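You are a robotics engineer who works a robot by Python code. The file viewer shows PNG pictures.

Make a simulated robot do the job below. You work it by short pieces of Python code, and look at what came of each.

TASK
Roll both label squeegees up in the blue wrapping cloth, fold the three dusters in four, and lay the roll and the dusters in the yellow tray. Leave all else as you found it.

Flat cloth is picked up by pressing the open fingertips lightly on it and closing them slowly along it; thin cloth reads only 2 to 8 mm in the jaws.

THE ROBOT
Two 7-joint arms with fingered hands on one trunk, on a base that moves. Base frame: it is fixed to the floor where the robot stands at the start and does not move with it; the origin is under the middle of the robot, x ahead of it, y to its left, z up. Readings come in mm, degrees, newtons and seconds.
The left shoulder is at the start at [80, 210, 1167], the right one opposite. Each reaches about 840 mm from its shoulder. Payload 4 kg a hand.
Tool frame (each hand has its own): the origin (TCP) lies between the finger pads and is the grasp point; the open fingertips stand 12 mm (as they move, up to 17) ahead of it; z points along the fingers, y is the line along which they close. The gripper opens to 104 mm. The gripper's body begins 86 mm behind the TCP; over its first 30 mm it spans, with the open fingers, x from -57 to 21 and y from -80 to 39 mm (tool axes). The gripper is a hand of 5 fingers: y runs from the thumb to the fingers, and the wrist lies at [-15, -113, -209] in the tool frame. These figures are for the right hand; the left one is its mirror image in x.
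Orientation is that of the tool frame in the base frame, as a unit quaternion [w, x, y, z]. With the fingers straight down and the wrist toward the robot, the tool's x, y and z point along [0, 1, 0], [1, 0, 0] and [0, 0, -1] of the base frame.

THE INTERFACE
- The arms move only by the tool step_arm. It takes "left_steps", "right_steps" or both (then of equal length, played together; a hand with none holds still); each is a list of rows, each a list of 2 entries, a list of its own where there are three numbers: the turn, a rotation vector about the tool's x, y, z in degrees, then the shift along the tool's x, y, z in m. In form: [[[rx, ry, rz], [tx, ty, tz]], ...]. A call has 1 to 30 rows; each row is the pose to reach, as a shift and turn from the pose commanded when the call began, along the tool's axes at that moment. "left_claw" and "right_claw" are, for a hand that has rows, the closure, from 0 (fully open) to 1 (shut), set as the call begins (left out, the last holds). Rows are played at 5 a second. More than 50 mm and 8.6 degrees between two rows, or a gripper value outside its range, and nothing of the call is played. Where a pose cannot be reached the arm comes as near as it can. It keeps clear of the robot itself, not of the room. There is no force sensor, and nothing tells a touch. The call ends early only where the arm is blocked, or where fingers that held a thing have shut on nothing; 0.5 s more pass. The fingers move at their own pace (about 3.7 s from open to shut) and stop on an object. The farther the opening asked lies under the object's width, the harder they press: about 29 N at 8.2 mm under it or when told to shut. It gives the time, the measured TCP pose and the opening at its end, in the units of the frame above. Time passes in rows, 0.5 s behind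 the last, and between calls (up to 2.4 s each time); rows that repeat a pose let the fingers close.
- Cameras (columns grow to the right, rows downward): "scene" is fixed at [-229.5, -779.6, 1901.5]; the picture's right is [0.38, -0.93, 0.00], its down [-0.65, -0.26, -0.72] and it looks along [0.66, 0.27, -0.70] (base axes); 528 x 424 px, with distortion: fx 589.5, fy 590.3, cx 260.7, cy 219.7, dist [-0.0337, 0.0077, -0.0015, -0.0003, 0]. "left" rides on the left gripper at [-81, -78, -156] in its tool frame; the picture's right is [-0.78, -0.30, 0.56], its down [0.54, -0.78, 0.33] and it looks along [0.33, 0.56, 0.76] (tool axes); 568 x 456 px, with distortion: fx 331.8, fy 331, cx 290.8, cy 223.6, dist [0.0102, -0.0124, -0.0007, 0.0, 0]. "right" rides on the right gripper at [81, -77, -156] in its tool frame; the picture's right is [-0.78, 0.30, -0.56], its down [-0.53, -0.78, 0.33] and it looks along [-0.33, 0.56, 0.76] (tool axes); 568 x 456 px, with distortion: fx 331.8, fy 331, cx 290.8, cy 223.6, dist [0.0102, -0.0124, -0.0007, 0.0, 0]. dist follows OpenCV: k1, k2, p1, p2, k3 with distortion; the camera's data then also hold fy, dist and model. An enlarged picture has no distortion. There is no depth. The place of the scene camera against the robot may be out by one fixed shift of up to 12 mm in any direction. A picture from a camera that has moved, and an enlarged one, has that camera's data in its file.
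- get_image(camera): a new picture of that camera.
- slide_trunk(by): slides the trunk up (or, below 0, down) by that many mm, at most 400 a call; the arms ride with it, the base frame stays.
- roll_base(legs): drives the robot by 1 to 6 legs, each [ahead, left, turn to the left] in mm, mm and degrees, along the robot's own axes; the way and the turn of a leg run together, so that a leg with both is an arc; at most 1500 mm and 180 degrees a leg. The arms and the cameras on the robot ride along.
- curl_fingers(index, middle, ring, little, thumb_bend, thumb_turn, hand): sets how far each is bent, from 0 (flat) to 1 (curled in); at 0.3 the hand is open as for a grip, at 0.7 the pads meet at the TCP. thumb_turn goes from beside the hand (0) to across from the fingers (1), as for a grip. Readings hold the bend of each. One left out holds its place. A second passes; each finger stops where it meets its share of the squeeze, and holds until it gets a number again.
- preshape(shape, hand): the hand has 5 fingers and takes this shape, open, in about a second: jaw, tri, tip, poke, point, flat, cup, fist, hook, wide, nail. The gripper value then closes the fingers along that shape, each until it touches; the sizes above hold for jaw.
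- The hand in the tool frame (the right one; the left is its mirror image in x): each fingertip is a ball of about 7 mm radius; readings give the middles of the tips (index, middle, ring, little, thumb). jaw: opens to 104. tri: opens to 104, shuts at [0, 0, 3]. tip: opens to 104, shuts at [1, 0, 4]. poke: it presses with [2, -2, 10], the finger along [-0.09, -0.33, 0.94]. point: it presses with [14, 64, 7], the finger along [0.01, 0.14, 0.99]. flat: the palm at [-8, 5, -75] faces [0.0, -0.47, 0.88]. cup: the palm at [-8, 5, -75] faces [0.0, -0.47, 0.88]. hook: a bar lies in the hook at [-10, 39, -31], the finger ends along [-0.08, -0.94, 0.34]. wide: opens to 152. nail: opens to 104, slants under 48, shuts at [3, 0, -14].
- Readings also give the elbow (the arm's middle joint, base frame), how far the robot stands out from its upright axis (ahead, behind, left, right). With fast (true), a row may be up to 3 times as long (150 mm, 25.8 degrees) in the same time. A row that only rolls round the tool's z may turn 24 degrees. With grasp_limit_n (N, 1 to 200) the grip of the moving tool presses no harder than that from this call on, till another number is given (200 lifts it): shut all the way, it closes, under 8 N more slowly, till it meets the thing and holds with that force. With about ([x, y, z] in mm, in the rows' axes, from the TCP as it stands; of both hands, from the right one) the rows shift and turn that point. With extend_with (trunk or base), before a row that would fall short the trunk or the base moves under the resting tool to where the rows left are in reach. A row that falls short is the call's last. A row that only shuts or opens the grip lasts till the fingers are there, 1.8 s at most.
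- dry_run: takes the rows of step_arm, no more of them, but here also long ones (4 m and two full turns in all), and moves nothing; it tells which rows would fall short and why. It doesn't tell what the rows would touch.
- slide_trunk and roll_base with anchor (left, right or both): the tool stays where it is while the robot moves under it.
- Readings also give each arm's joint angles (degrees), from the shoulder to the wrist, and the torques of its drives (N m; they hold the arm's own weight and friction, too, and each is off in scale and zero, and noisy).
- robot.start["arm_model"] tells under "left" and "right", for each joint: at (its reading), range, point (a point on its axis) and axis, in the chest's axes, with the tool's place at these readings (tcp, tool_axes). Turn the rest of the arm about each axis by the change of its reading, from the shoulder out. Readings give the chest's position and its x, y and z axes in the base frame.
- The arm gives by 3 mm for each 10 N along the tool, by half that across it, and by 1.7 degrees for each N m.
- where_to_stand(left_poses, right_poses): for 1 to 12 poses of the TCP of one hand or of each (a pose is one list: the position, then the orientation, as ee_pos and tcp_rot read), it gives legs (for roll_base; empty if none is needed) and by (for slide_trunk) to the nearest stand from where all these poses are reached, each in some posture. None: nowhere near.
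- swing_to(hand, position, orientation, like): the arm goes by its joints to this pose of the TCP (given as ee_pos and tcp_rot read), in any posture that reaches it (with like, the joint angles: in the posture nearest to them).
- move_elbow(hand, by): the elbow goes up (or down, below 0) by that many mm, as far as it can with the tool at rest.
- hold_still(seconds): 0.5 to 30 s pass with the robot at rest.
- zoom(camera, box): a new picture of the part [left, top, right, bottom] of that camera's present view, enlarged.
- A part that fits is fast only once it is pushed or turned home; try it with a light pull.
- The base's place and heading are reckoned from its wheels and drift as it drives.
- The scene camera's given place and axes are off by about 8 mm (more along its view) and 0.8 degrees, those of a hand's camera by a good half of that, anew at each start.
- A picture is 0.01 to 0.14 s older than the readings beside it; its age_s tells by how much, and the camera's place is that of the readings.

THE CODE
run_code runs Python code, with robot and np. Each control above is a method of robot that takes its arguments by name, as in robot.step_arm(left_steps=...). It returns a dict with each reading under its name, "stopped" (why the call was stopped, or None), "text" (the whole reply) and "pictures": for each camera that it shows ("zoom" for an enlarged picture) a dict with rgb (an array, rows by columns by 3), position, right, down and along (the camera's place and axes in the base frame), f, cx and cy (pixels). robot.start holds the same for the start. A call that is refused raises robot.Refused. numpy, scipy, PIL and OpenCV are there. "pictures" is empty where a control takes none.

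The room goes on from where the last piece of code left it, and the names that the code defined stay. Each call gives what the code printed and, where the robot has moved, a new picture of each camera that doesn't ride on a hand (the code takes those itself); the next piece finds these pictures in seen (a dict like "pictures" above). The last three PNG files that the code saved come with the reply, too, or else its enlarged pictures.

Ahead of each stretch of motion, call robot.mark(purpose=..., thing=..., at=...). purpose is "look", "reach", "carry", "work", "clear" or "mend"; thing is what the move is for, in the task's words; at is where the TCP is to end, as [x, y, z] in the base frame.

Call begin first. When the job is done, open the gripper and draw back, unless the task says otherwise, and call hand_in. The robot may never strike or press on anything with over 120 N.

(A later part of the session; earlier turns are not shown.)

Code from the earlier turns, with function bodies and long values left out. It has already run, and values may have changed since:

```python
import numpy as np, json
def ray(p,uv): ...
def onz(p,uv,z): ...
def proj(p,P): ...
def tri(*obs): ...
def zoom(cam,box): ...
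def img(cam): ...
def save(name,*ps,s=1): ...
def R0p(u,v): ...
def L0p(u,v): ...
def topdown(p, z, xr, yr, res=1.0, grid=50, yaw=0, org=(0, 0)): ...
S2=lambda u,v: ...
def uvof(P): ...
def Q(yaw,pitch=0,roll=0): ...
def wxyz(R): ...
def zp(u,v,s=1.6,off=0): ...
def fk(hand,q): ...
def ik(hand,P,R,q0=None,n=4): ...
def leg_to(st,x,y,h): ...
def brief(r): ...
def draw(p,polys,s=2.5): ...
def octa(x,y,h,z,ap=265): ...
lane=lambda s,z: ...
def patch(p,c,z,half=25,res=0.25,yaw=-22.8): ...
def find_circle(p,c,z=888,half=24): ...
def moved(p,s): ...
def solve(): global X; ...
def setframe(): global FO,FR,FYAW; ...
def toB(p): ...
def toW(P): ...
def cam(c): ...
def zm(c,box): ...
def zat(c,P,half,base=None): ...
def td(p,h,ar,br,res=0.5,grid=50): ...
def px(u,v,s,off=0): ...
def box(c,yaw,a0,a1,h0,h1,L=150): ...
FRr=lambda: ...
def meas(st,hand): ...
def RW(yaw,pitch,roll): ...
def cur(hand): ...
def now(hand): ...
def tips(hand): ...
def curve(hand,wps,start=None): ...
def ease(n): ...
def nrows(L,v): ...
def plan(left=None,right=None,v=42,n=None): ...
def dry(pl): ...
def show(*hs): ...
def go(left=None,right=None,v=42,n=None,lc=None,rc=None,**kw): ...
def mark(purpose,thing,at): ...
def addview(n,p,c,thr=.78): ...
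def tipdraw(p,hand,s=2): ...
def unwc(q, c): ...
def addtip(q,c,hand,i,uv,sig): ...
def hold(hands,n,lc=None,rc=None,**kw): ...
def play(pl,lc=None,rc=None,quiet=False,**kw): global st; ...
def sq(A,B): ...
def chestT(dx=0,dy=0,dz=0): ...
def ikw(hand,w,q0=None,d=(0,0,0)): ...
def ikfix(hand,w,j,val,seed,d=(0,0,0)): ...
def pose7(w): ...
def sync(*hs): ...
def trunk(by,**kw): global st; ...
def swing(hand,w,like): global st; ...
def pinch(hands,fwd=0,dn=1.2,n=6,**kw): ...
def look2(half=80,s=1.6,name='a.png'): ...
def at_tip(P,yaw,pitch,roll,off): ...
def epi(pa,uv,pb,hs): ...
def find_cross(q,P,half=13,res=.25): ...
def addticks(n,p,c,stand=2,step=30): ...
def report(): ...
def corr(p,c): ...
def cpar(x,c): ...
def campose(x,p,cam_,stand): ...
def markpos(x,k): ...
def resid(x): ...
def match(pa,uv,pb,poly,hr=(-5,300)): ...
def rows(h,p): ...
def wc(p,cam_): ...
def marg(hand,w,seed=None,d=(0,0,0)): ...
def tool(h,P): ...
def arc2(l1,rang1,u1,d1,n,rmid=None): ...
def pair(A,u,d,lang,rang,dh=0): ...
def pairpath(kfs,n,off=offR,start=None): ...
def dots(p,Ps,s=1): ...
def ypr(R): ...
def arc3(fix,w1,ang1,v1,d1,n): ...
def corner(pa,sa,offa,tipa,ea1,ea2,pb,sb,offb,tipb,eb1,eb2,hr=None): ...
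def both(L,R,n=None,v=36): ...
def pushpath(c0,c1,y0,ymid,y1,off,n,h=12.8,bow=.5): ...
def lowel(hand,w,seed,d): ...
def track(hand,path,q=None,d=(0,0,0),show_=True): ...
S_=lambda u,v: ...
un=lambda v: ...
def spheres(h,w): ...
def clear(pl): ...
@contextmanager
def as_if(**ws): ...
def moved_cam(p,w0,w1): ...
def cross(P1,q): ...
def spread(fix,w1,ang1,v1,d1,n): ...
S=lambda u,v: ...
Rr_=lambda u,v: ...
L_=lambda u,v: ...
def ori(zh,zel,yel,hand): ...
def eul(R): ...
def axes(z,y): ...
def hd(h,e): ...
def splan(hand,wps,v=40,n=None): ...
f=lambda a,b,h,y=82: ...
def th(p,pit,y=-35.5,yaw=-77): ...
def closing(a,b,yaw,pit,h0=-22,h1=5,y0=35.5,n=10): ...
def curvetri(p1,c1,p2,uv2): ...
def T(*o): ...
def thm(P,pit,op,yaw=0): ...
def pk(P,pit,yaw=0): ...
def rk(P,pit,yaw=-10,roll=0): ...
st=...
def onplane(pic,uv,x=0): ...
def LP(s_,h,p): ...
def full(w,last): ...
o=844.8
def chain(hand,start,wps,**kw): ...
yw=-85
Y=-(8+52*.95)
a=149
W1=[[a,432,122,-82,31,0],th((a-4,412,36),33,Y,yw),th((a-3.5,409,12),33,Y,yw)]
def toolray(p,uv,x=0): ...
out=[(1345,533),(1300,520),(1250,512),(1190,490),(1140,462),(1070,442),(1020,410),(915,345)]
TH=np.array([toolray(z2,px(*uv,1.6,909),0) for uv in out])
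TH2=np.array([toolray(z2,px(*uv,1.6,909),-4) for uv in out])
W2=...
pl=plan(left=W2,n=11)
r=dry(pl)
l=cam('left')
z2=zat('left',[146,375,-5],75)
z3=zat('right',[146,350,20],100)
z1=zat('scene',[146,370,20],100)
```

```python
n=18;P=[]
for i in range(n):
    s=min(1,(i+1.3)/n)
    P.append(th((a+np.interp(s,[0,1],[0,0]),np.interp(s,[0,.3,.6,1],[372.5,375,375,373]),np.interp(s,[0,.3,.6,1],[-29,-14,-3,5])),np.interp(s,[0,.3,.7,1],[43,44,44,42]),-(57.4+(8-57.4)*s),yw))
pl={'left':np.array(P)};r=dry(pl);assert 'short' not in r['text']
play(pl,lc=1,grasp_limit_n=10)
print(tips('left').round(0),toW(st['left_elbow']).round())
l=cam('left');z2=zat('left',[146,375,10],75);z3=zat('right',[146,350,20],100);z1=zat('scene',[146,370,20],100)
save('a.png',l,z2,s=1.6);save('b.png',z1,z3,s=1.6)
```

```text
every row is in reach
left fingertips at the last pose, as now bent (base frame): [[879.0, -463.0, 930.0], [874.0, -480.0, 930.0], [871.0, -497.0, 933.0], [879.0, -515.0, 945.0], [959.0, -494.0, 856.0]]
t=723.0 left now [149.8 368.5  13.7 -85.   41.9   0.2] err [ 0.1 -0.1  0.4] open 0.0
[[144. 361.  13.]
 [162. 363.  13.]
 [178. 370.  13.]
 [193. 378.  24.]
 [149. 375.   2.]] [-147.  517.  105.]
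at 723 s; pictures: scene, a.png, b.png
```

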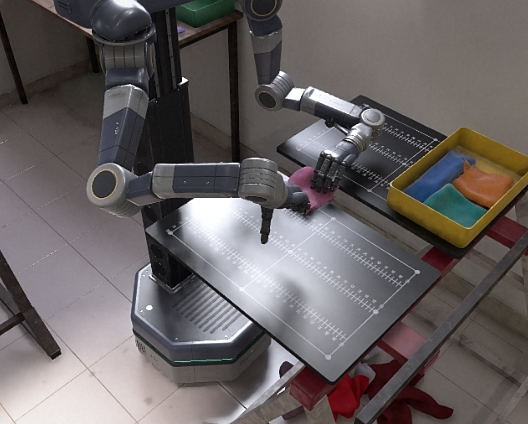

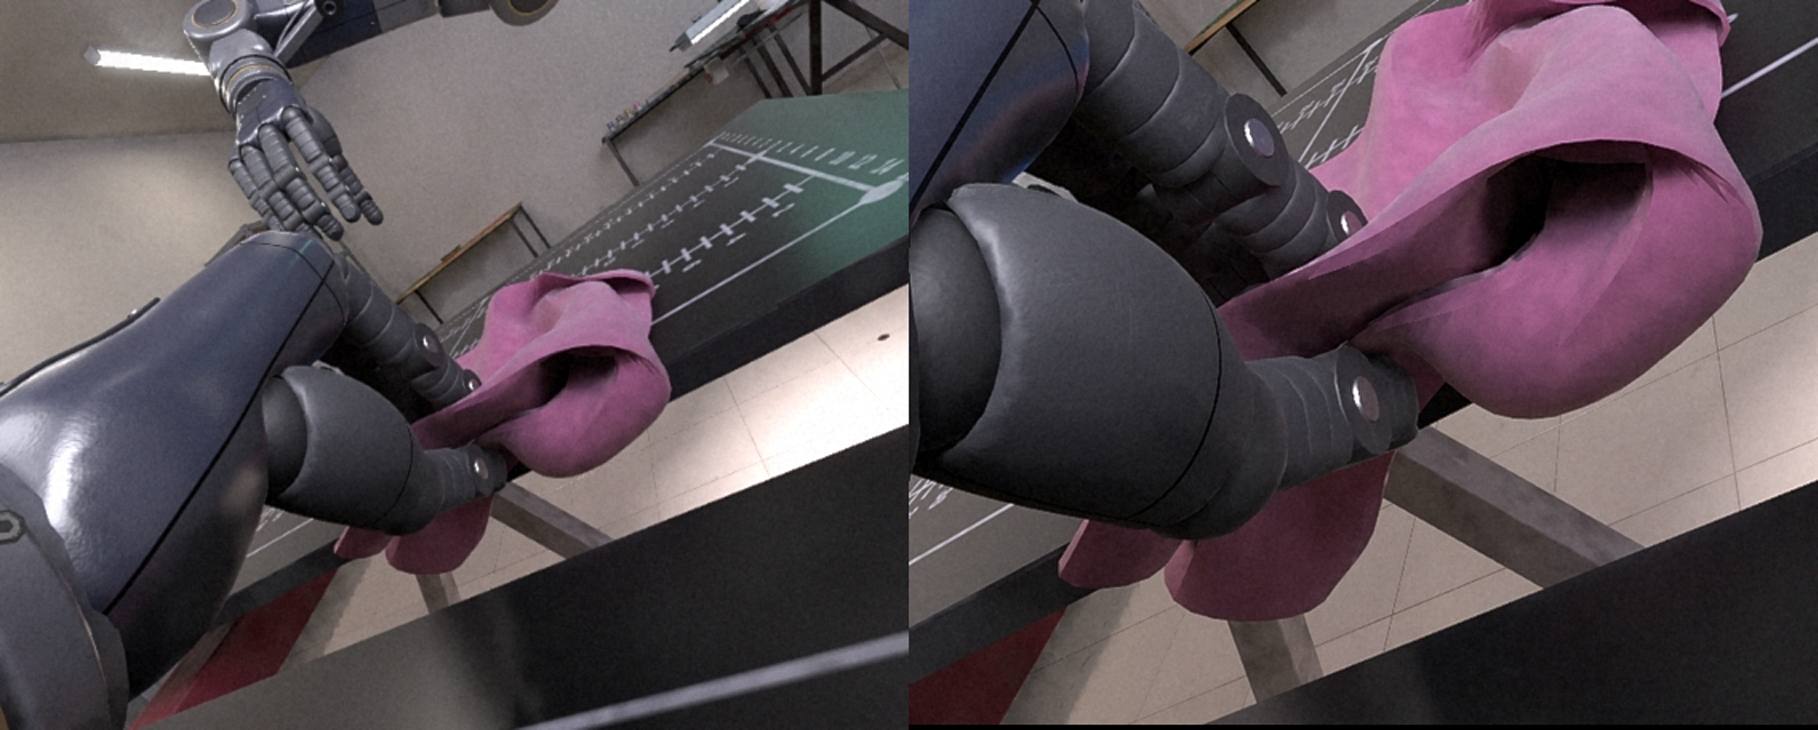

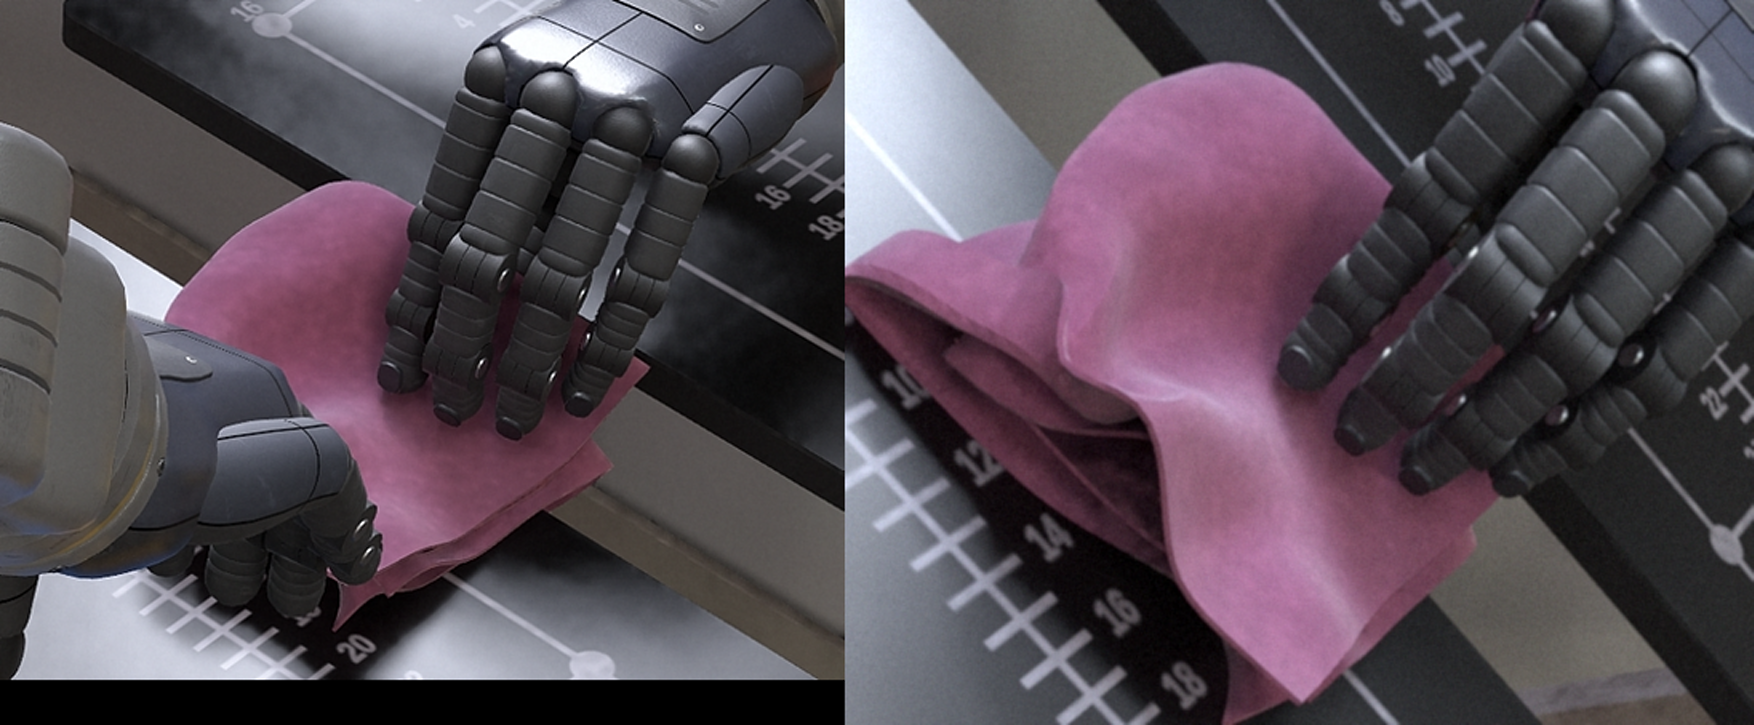

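```python
W=[[a+3,358,60,-84,35,0],[a+16,353,125,-76,22,0],[205,410,192,-55,12,0]]
pl=plan(left=W,n=14);r=dry(pl);assert 'short' not in r['text'];print(clear(pl).min());track('left',pl['left'])
mark('carry','pink duster',[421,538,50])
play(pl)
print(toW(st['left_elbow']).round())
l=cam('left');z2=zat('left',[205,410,135],100);z3=zat('right',[205,410,135],100);z1=zat('scene',[205,410,135],120)
save('a.png',l,z2,s=1.6);save('b.png',z1,z3,s=1.6)
```

```text
every row is in reach
left fingertips at the last pose, as now bent (base frame): [[930.0, -543.0, 1070.0], [934.0, -562.0, 1070.0], [943.0, -576.0, 1073.0], [948.0, -590.0, 1086.0], [949.0, -546.0, 1067.0]]
162.0
left lowest elbow [-147.  517.  105.] last [-65. 600. 150.] [  46.   36.  -42.  112. -115.   94.  151.]
t=726.2 left now [204.9 410.4 191.8 -54.9  11.9   0.3] err [-0.1  0.4 -0.2] open 0.0
[-67. 601. 150.]
at 727 s; pictures: scene, a.png, b.png
```

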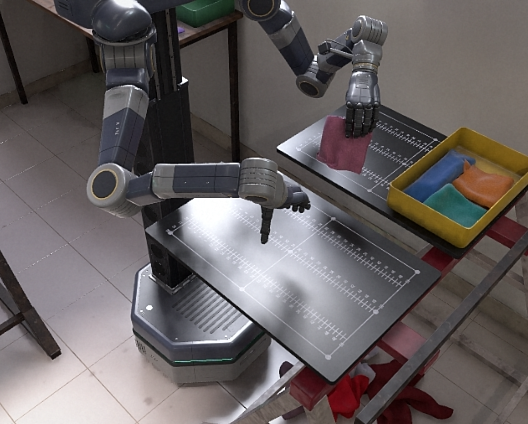

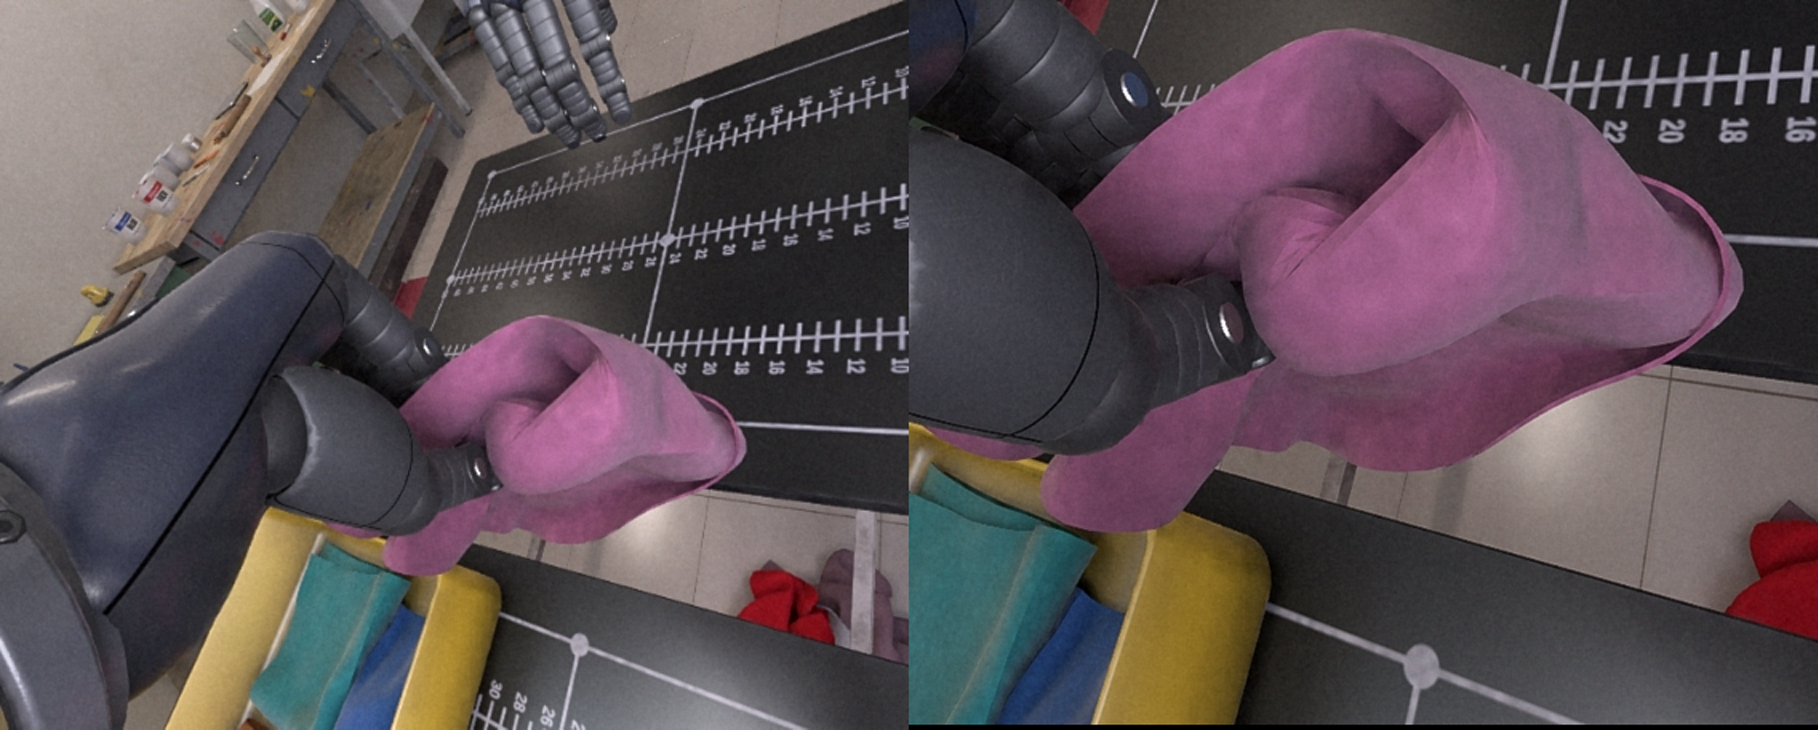

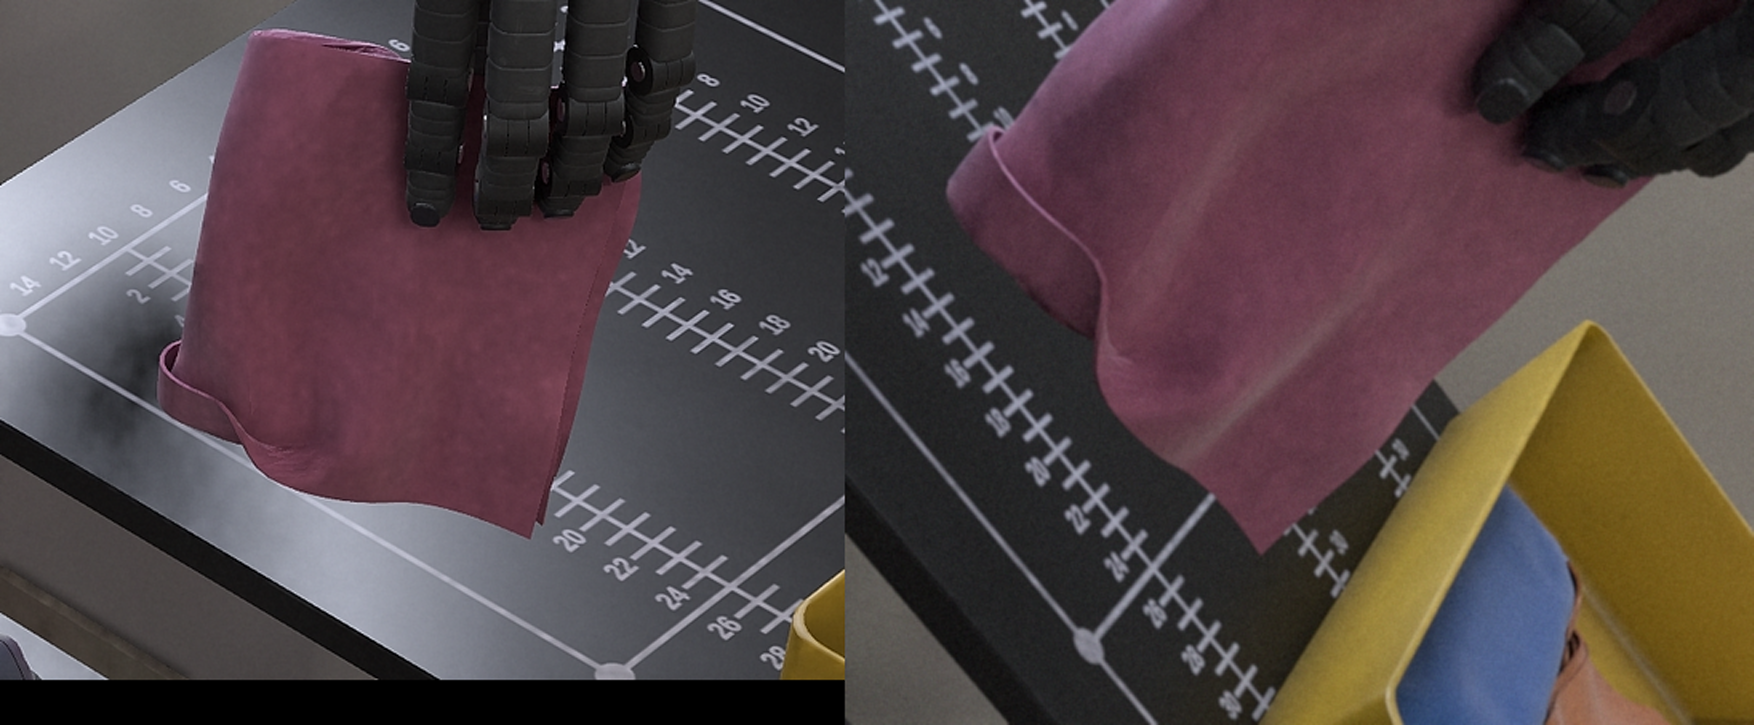

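```python
print('c1',T((z1,px(531,539,1.6)),(z3,px(1262,553,1.6,o))))
print('cuff bottom',T((z1,px(160,402,1.6)),(z3,px(950,198,1.6,o)),(z2,px(1743,290,1.6,909))))
print('cuff top',T((z1,px(178,341,1.6)),(z3,px(995,128,1.6,o))))
print('top spine',T((z1,px(255,33,1.6)),(z2,px(1470,115,1.6,909))))
s=cam('scene');r=cam('right');zt=zat('scene',[450,600,20],200);zr=zat('right',[450,560,20],150)
save('a.png',zt,zr,s=1.6);save('b.png',r,s=1.6)
```

```text
c1 (array([250., 409.,  88.]), [1.2, 1.2], array([ 36.,   5., 107.]))
cuff bottom (array([142., 373., 100.]), [1.1, 2.1, 1.3], array([-74., -24.,  88.]))
cuff top (array([140., 380., 116.]), [1.0, 1.0], array([-71., -28.,  71.]))
top spine (array([143., 395., 218.]), [1.0, 1.0], array([-59., -17., -31.]))
at 727 s; pictures: a.png, b.png
```

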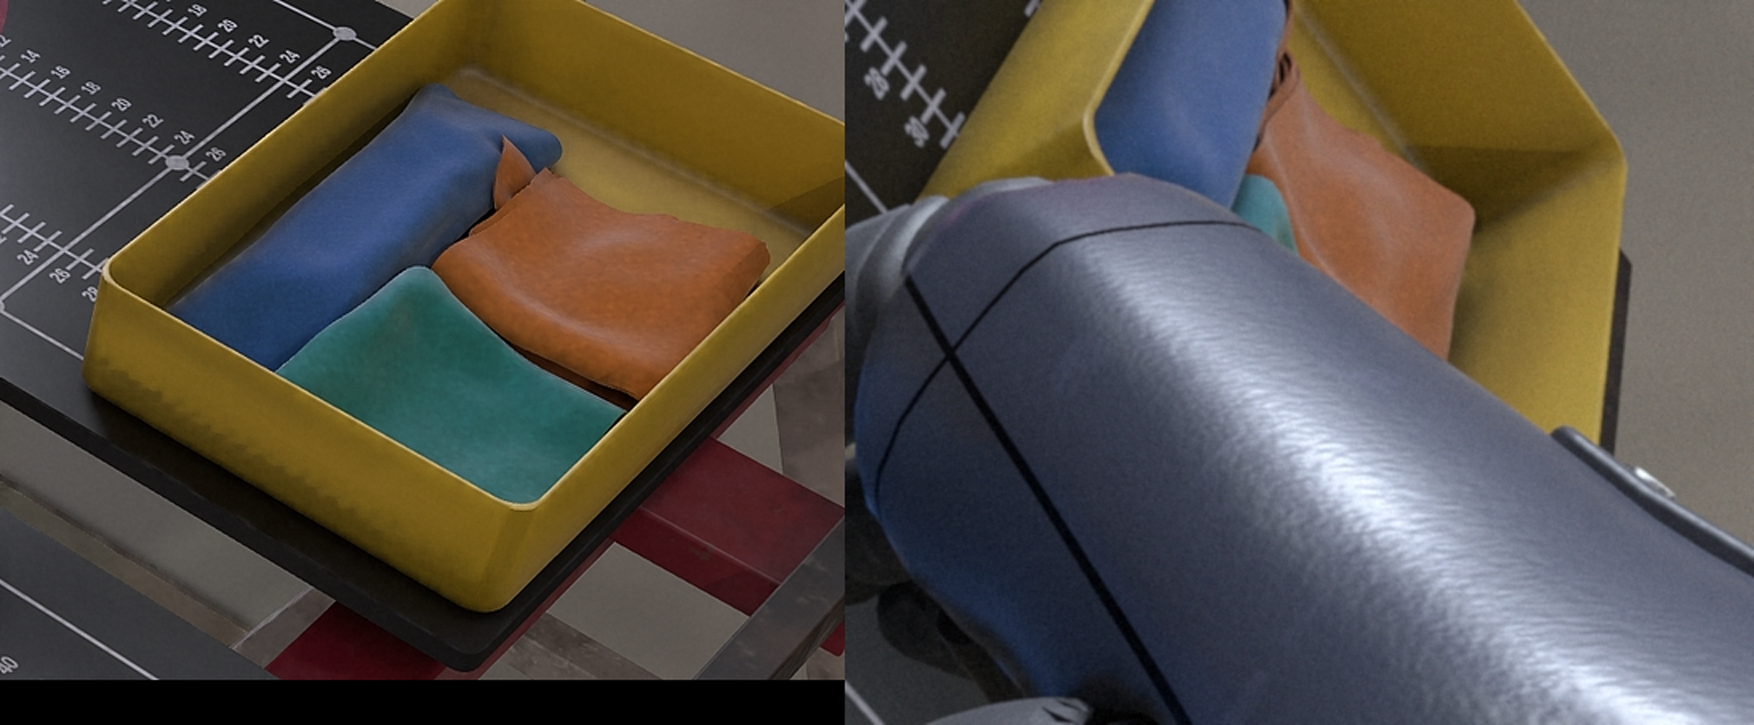

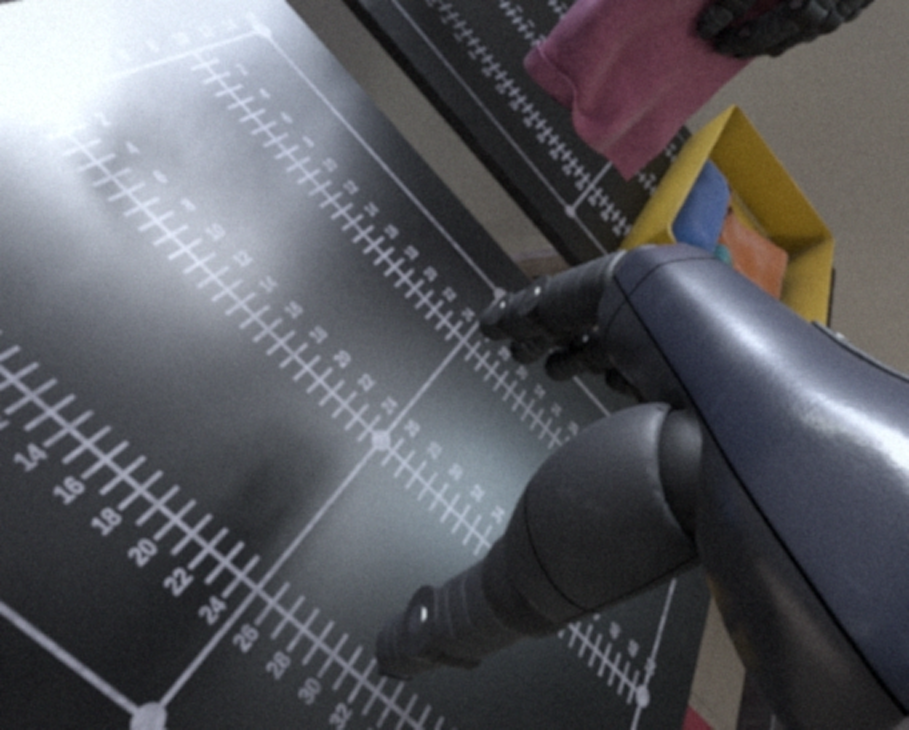

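```python
b0=551
W=[[320,492,208,-28,12,0],[470,b0-4,207,-4,16,0],[556,b0,199,0,20,0],[578,b0,168,0,22,0]]
W3=[[568,b0,149,0,24,0],[535,b0,134,0,26,0],[490,b0,108,0,28,0],[456,b0,80,0,26,0],[440,b0,60,0,26,0],[431,b0,49,0,26,0]]
r=dry(plan(left=W+W3,n=30));assert 'short' not in r['text']
pl=plan(left=W,n=17);print(clear(pl).min());track('left',pl['left'])
play(pl)
print(toW(st['left_elbow']).round())
l=cam('left');z2=zat('left',[570,b0,100],100);z3=zat('right',[570,b0,100],110);z1=zat('scene',[560,b0,100],130)
save('a.png',l,z2,s=1.6);save('b.png',z1,z3,s=1.6)
```

```text
every row is in reach
left fingertips at the last pose, as now bent (base frame): [[976.0, -814.0, 929.0], [994.0, -821.0, 929.0], [1011.0, -823.0, 931.0], [1026.0, -824.0, 944.0], [988.0, -803.0, 923.0]]
217.0
left lowest elbow [-64. 605. 152.] last [100. 534. 269.] [  10.   68.  -13.   29. -158.   38.  168.]
t=731.0 left now [578.2 551.6 168.4  -0.1  22.    0.1] err [0.2 0.6 0.4] open 0.0
[ 96. 534. 267.]
at 731 s; pictures: scene, a.png, b.png
```

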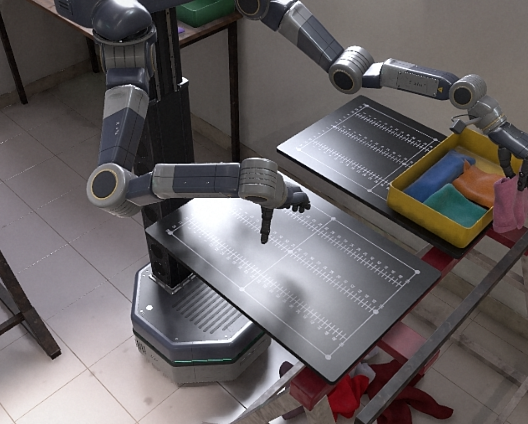

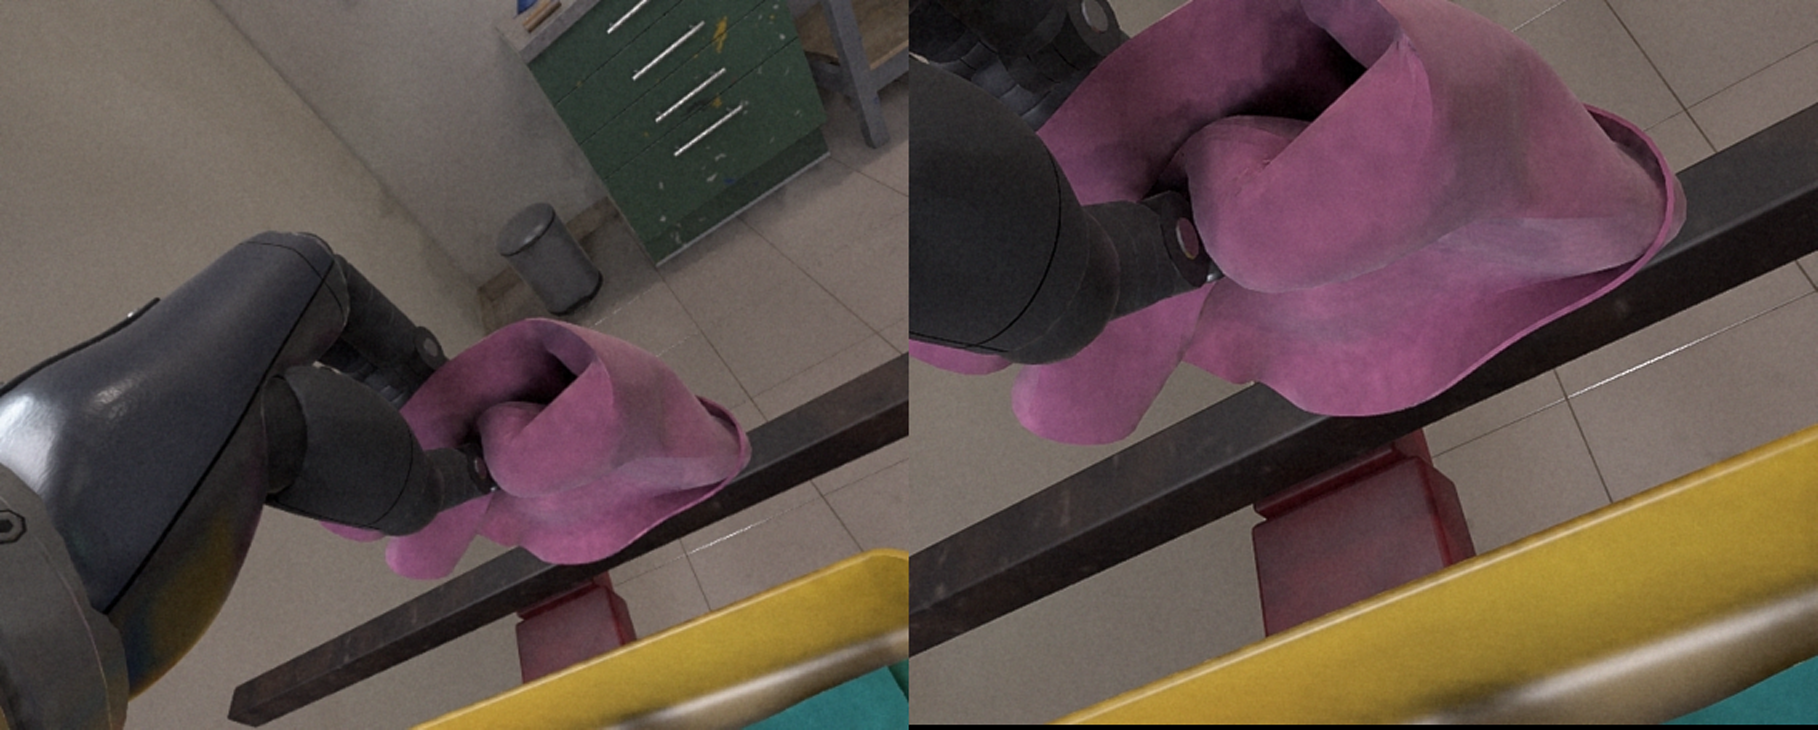

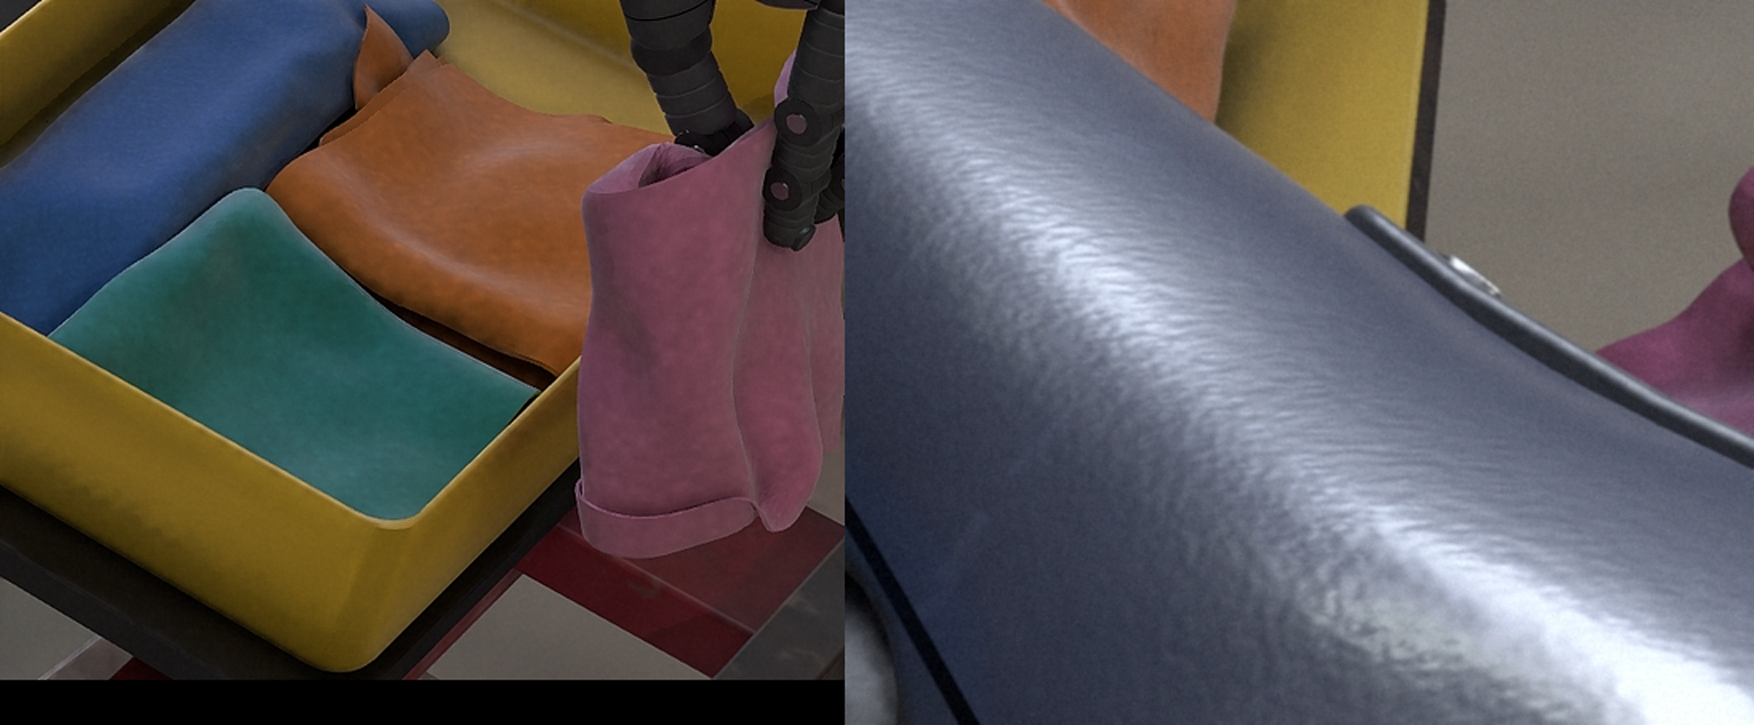

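```python
print('cuff bottom',T((z1,px(590,540,1.6)),(z2,px(1686,205,1.6,909))))
print('cuff top',T((z1,px(577,488,1.6)),(z2,px(1672,215,1.6,909))))
print('top spine',T((z1,px(590,190,1.6)),(z2,px(1405,45,1.6,909))))
for uv in ((1370,415),(1520,330),(1250,383),(1185,358)):
    print(uv,[onz(z2,px(*uv,1.6,909),h).round(0) for h in (70,60,50)])
print('rim',[onz(z2,px(*uv,1.6,909),68).round(0) for uv in ((1100,712),(1500,552),(1800,435))])
```

```text
cuff bottom (array([584., 476.,  83.]), [0.6, 0.6], array([-76., -27.,  81.]))
cuff top (array([574., 479.,  96.]), [0.4, 0.4], array([-73., -31.,  65.]))
top spine (array([545., 491., 193.]), [3.1, 3.1], array([-61., -21., -35.]))
(1370, 415) [array([578., 565.,  70.]), array([584., 570.,  60.]), array([591., 574.,  50.])]
(1520, 330) [array([582., 522.,  70.]), array([588., 525.,  60.]), array([595., 527.,  50.])]
(1250, 383) [array([602., 598.,  70.]), array([610., 604.,  60.]), array([617., 610.,  50.])]
(1185, 358) [array([621., 620.,  70.]), array([629., 626.,  60.]), array([637., 633.,  50.])]
rim [array([538., 657.,  68.]), array([539., 545.,  68.]), array([539., 482.,  68.])]
at 731 s; pictures: none, as the robot has not moved
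```

```python
b0=556
W3=[[576,554,140,0,23,0],[562,b0,126,0,25,0],[530,b0,118,0,27,0],[495,b0,103,0,29,0],[466,b0,83,0,28,0]]
pl=plan(left=W3,n=12);r=dry(pl);assert 'short' not in r['text']
play(pl)
print(toW(st['left_elbow']).round())
l=cam('left');z2=zat('left',[490,b0-10,60],100);z1=zat('scene',[490,b0-10,50],110)
save('a.png',l,z2,s=1.6);save('b.png',z1,s=2)
```

```text
every row is in reach
left fingertips at the last pose, as now bent (base frame): [[968.0, -848.0, 963.0], [986.0, -855.0, 963.0], [1002.0, -857.0, 966.0], [1018.0, -857.0, 978.0], [980.0, -837.0, 957.0]]
t=734.4 left now [466.1 556.6  83.8   0.   27.9   0.1] err [0.1 0.6 0.8] open 0.0
[-23. 524. 143.]
at 735 s; pictures: scene, a.png, b.png
```

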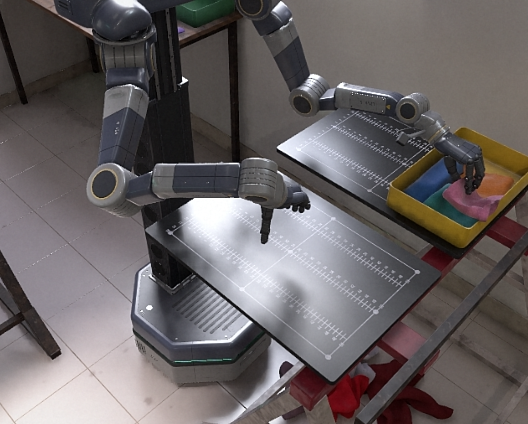

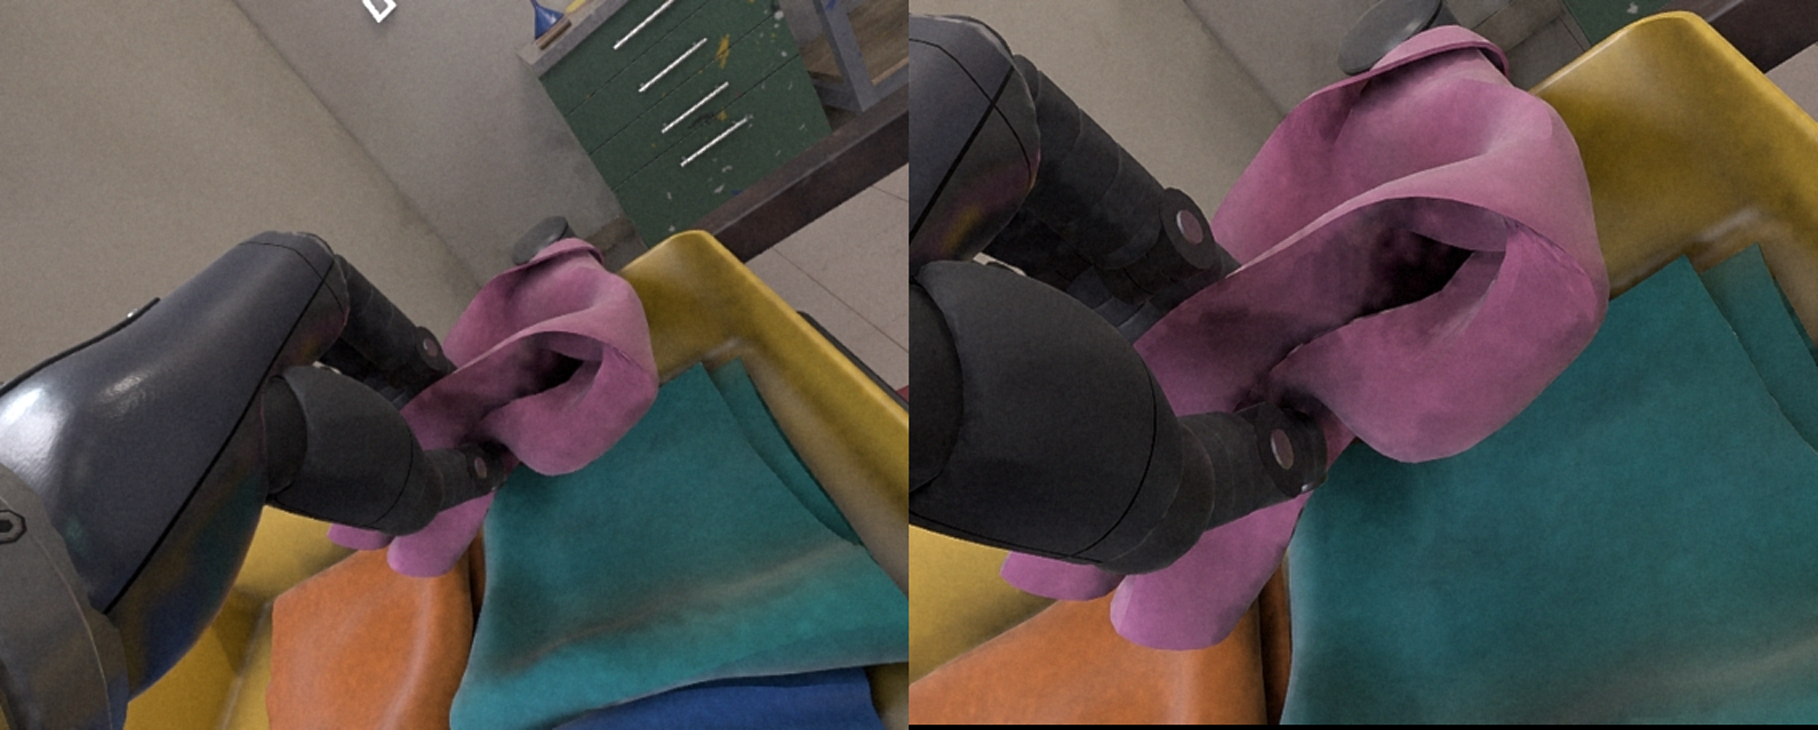

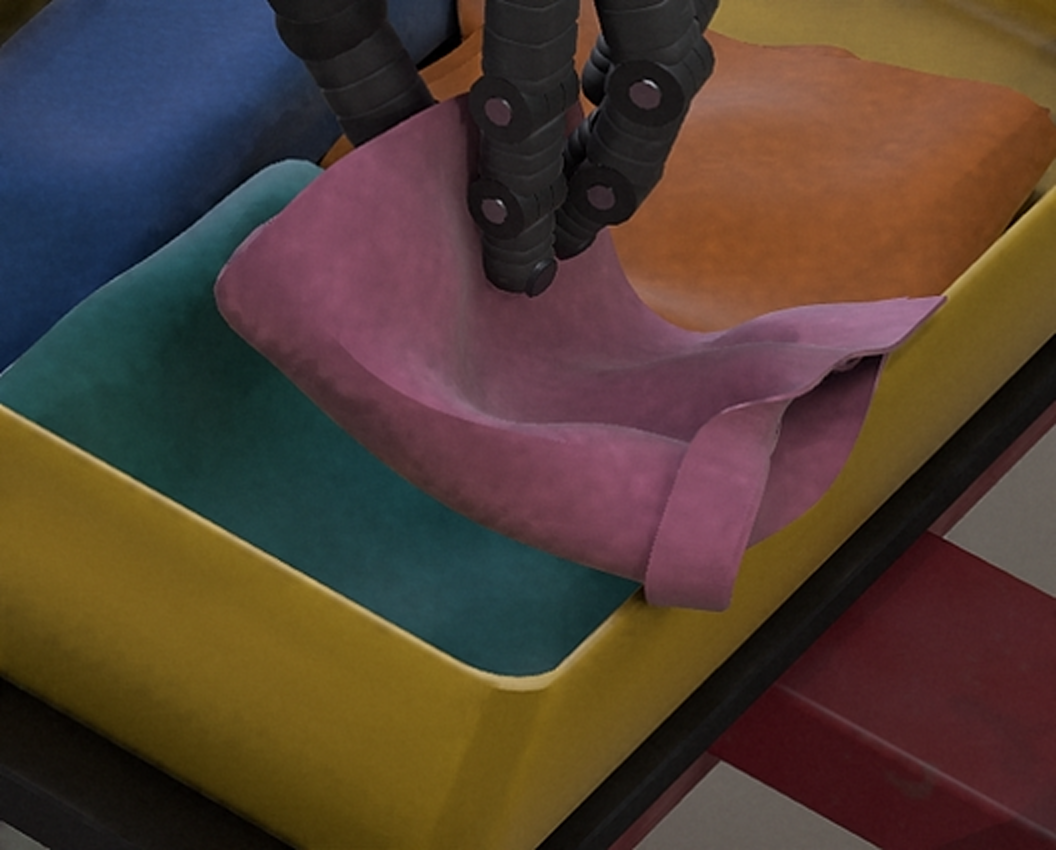

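```python
W4=[[447,b0,66,0,27,0],[434,b0,54,0,27,0],[427,b0,48,0,27,0]]
pl=plan(left=W4,n=7);r=dry(pl);assert 'short' not in r['text']
play(pl)
print(toW(st['left_elbow']).round())
l=cam('left');z2=zat('left',[460,b0-10,30],100);z1=zat('scene',[470,b0-10,30],110)
save('a.png',l,z2,s=1.6);save('b.png',z1,s=2)
```

```text
every row is in reach
left fingertips at the last pose, as now bent (base frame): [[983.0, -812.0, 928.0], [1000.0, -819.0, 928.0], [1017.0, -821.0, 930.0], [1033.0, -821.0, 942.0], [994.0, -801.0, 922.0]]
t=736.4 left now [427.4 556.3  48.5  -0.1  27.1   0.1] err [0.4 0.3 0.5] open 0.0
[-61. 513. 123.]
at 736 s; pictures: scene, a.png, b.png
```

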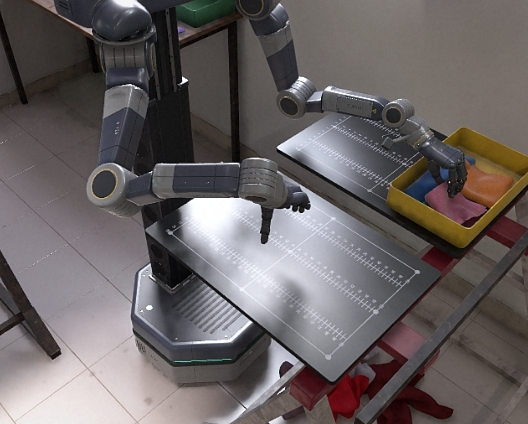

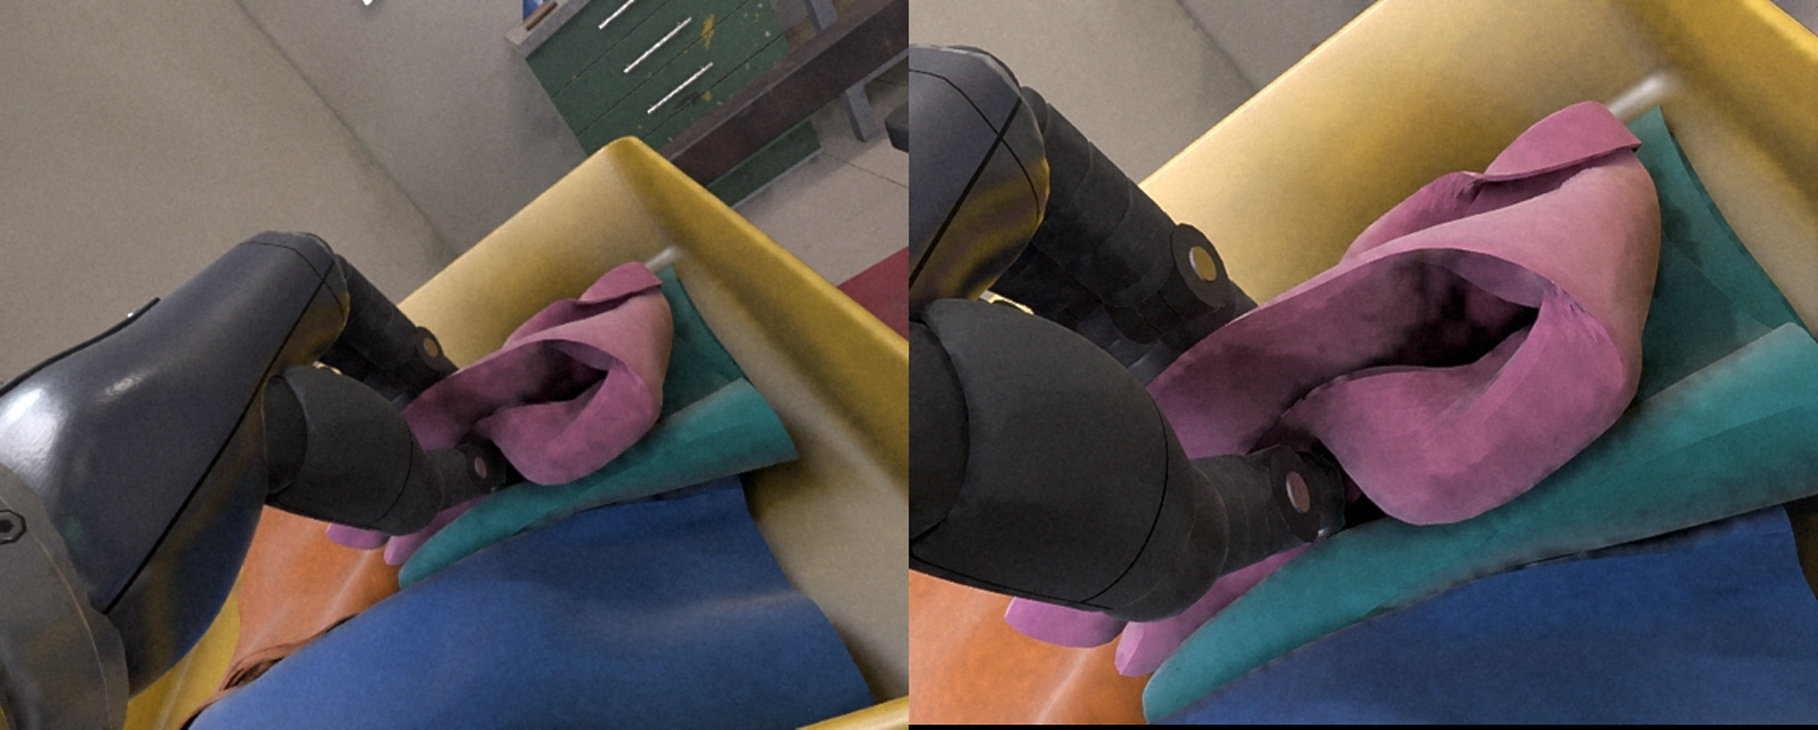

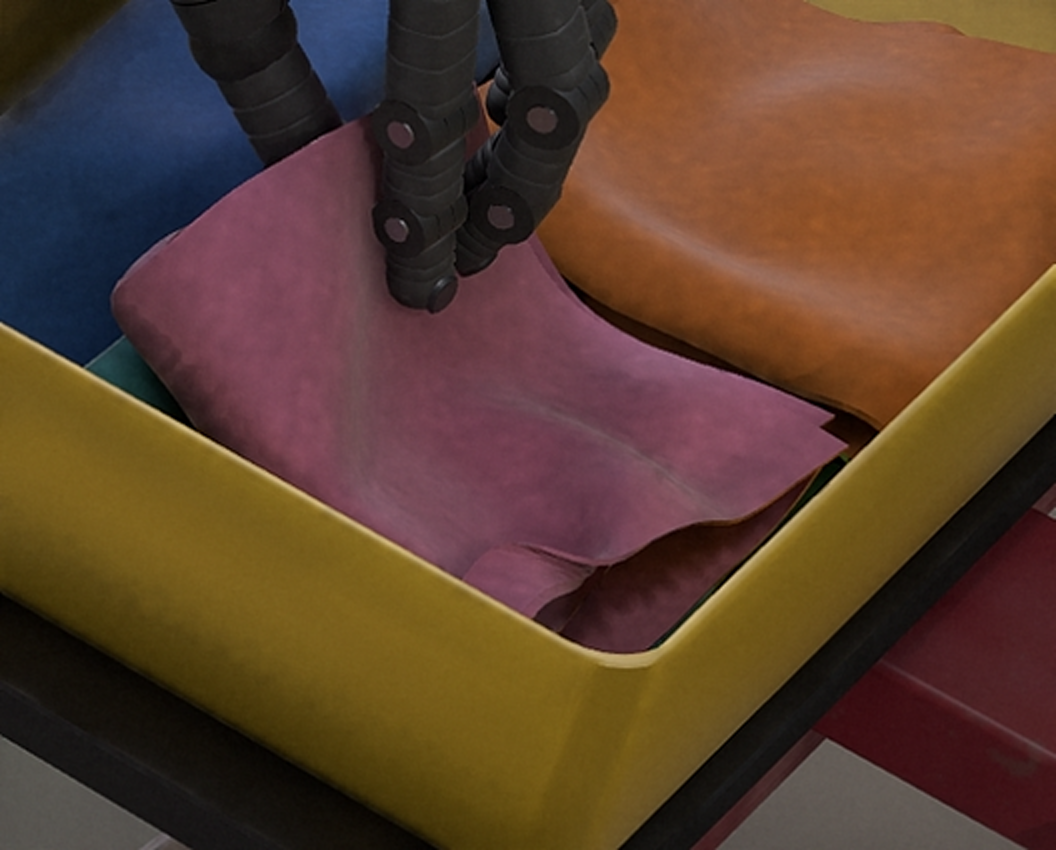

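```python
p1=plan(left=[[435,b0,52,0,28,0]],n=5)
mark('clear','pink duster',[380,b0,165])
play(p1,lc=.74,quiet=True)
pl=plan(left=[[426,b0,72,0,28,0],[408,b0,112,0,25,0],[380,b0,165,0,18,0]],n=9);r=dry(pl);assert 'short' not in r['text']
play(pl,lc=.45)
print(toW(st['left_elbow']).round())
l=cam('left');z2=zat('left',[460,b0-10,30],100);z1=zat('scene',[450,b0,30],130)
save('a.png',l,z2,s=1.6);save('b.png',z1,s=2)
```

```text
every row is in reach
left fingertips at the last pose, as now bent (base frame): [[995.0, -782.0, 1050.0], [1011.0, -789.0, 1050.0], [1026.0, -793.0, 1054.0], [1042.0, -798.0, 1066.0], [1016.0, -746.0, 1038.0]]
t=740.1 left now [379.5 556.4 165.7   0.3  18.2  -0.1] err [-0.5  0.4  0.7] open 56.2
[-28. 531. 141.]
at 740 s; pictures: scene, a.png, b.png
```

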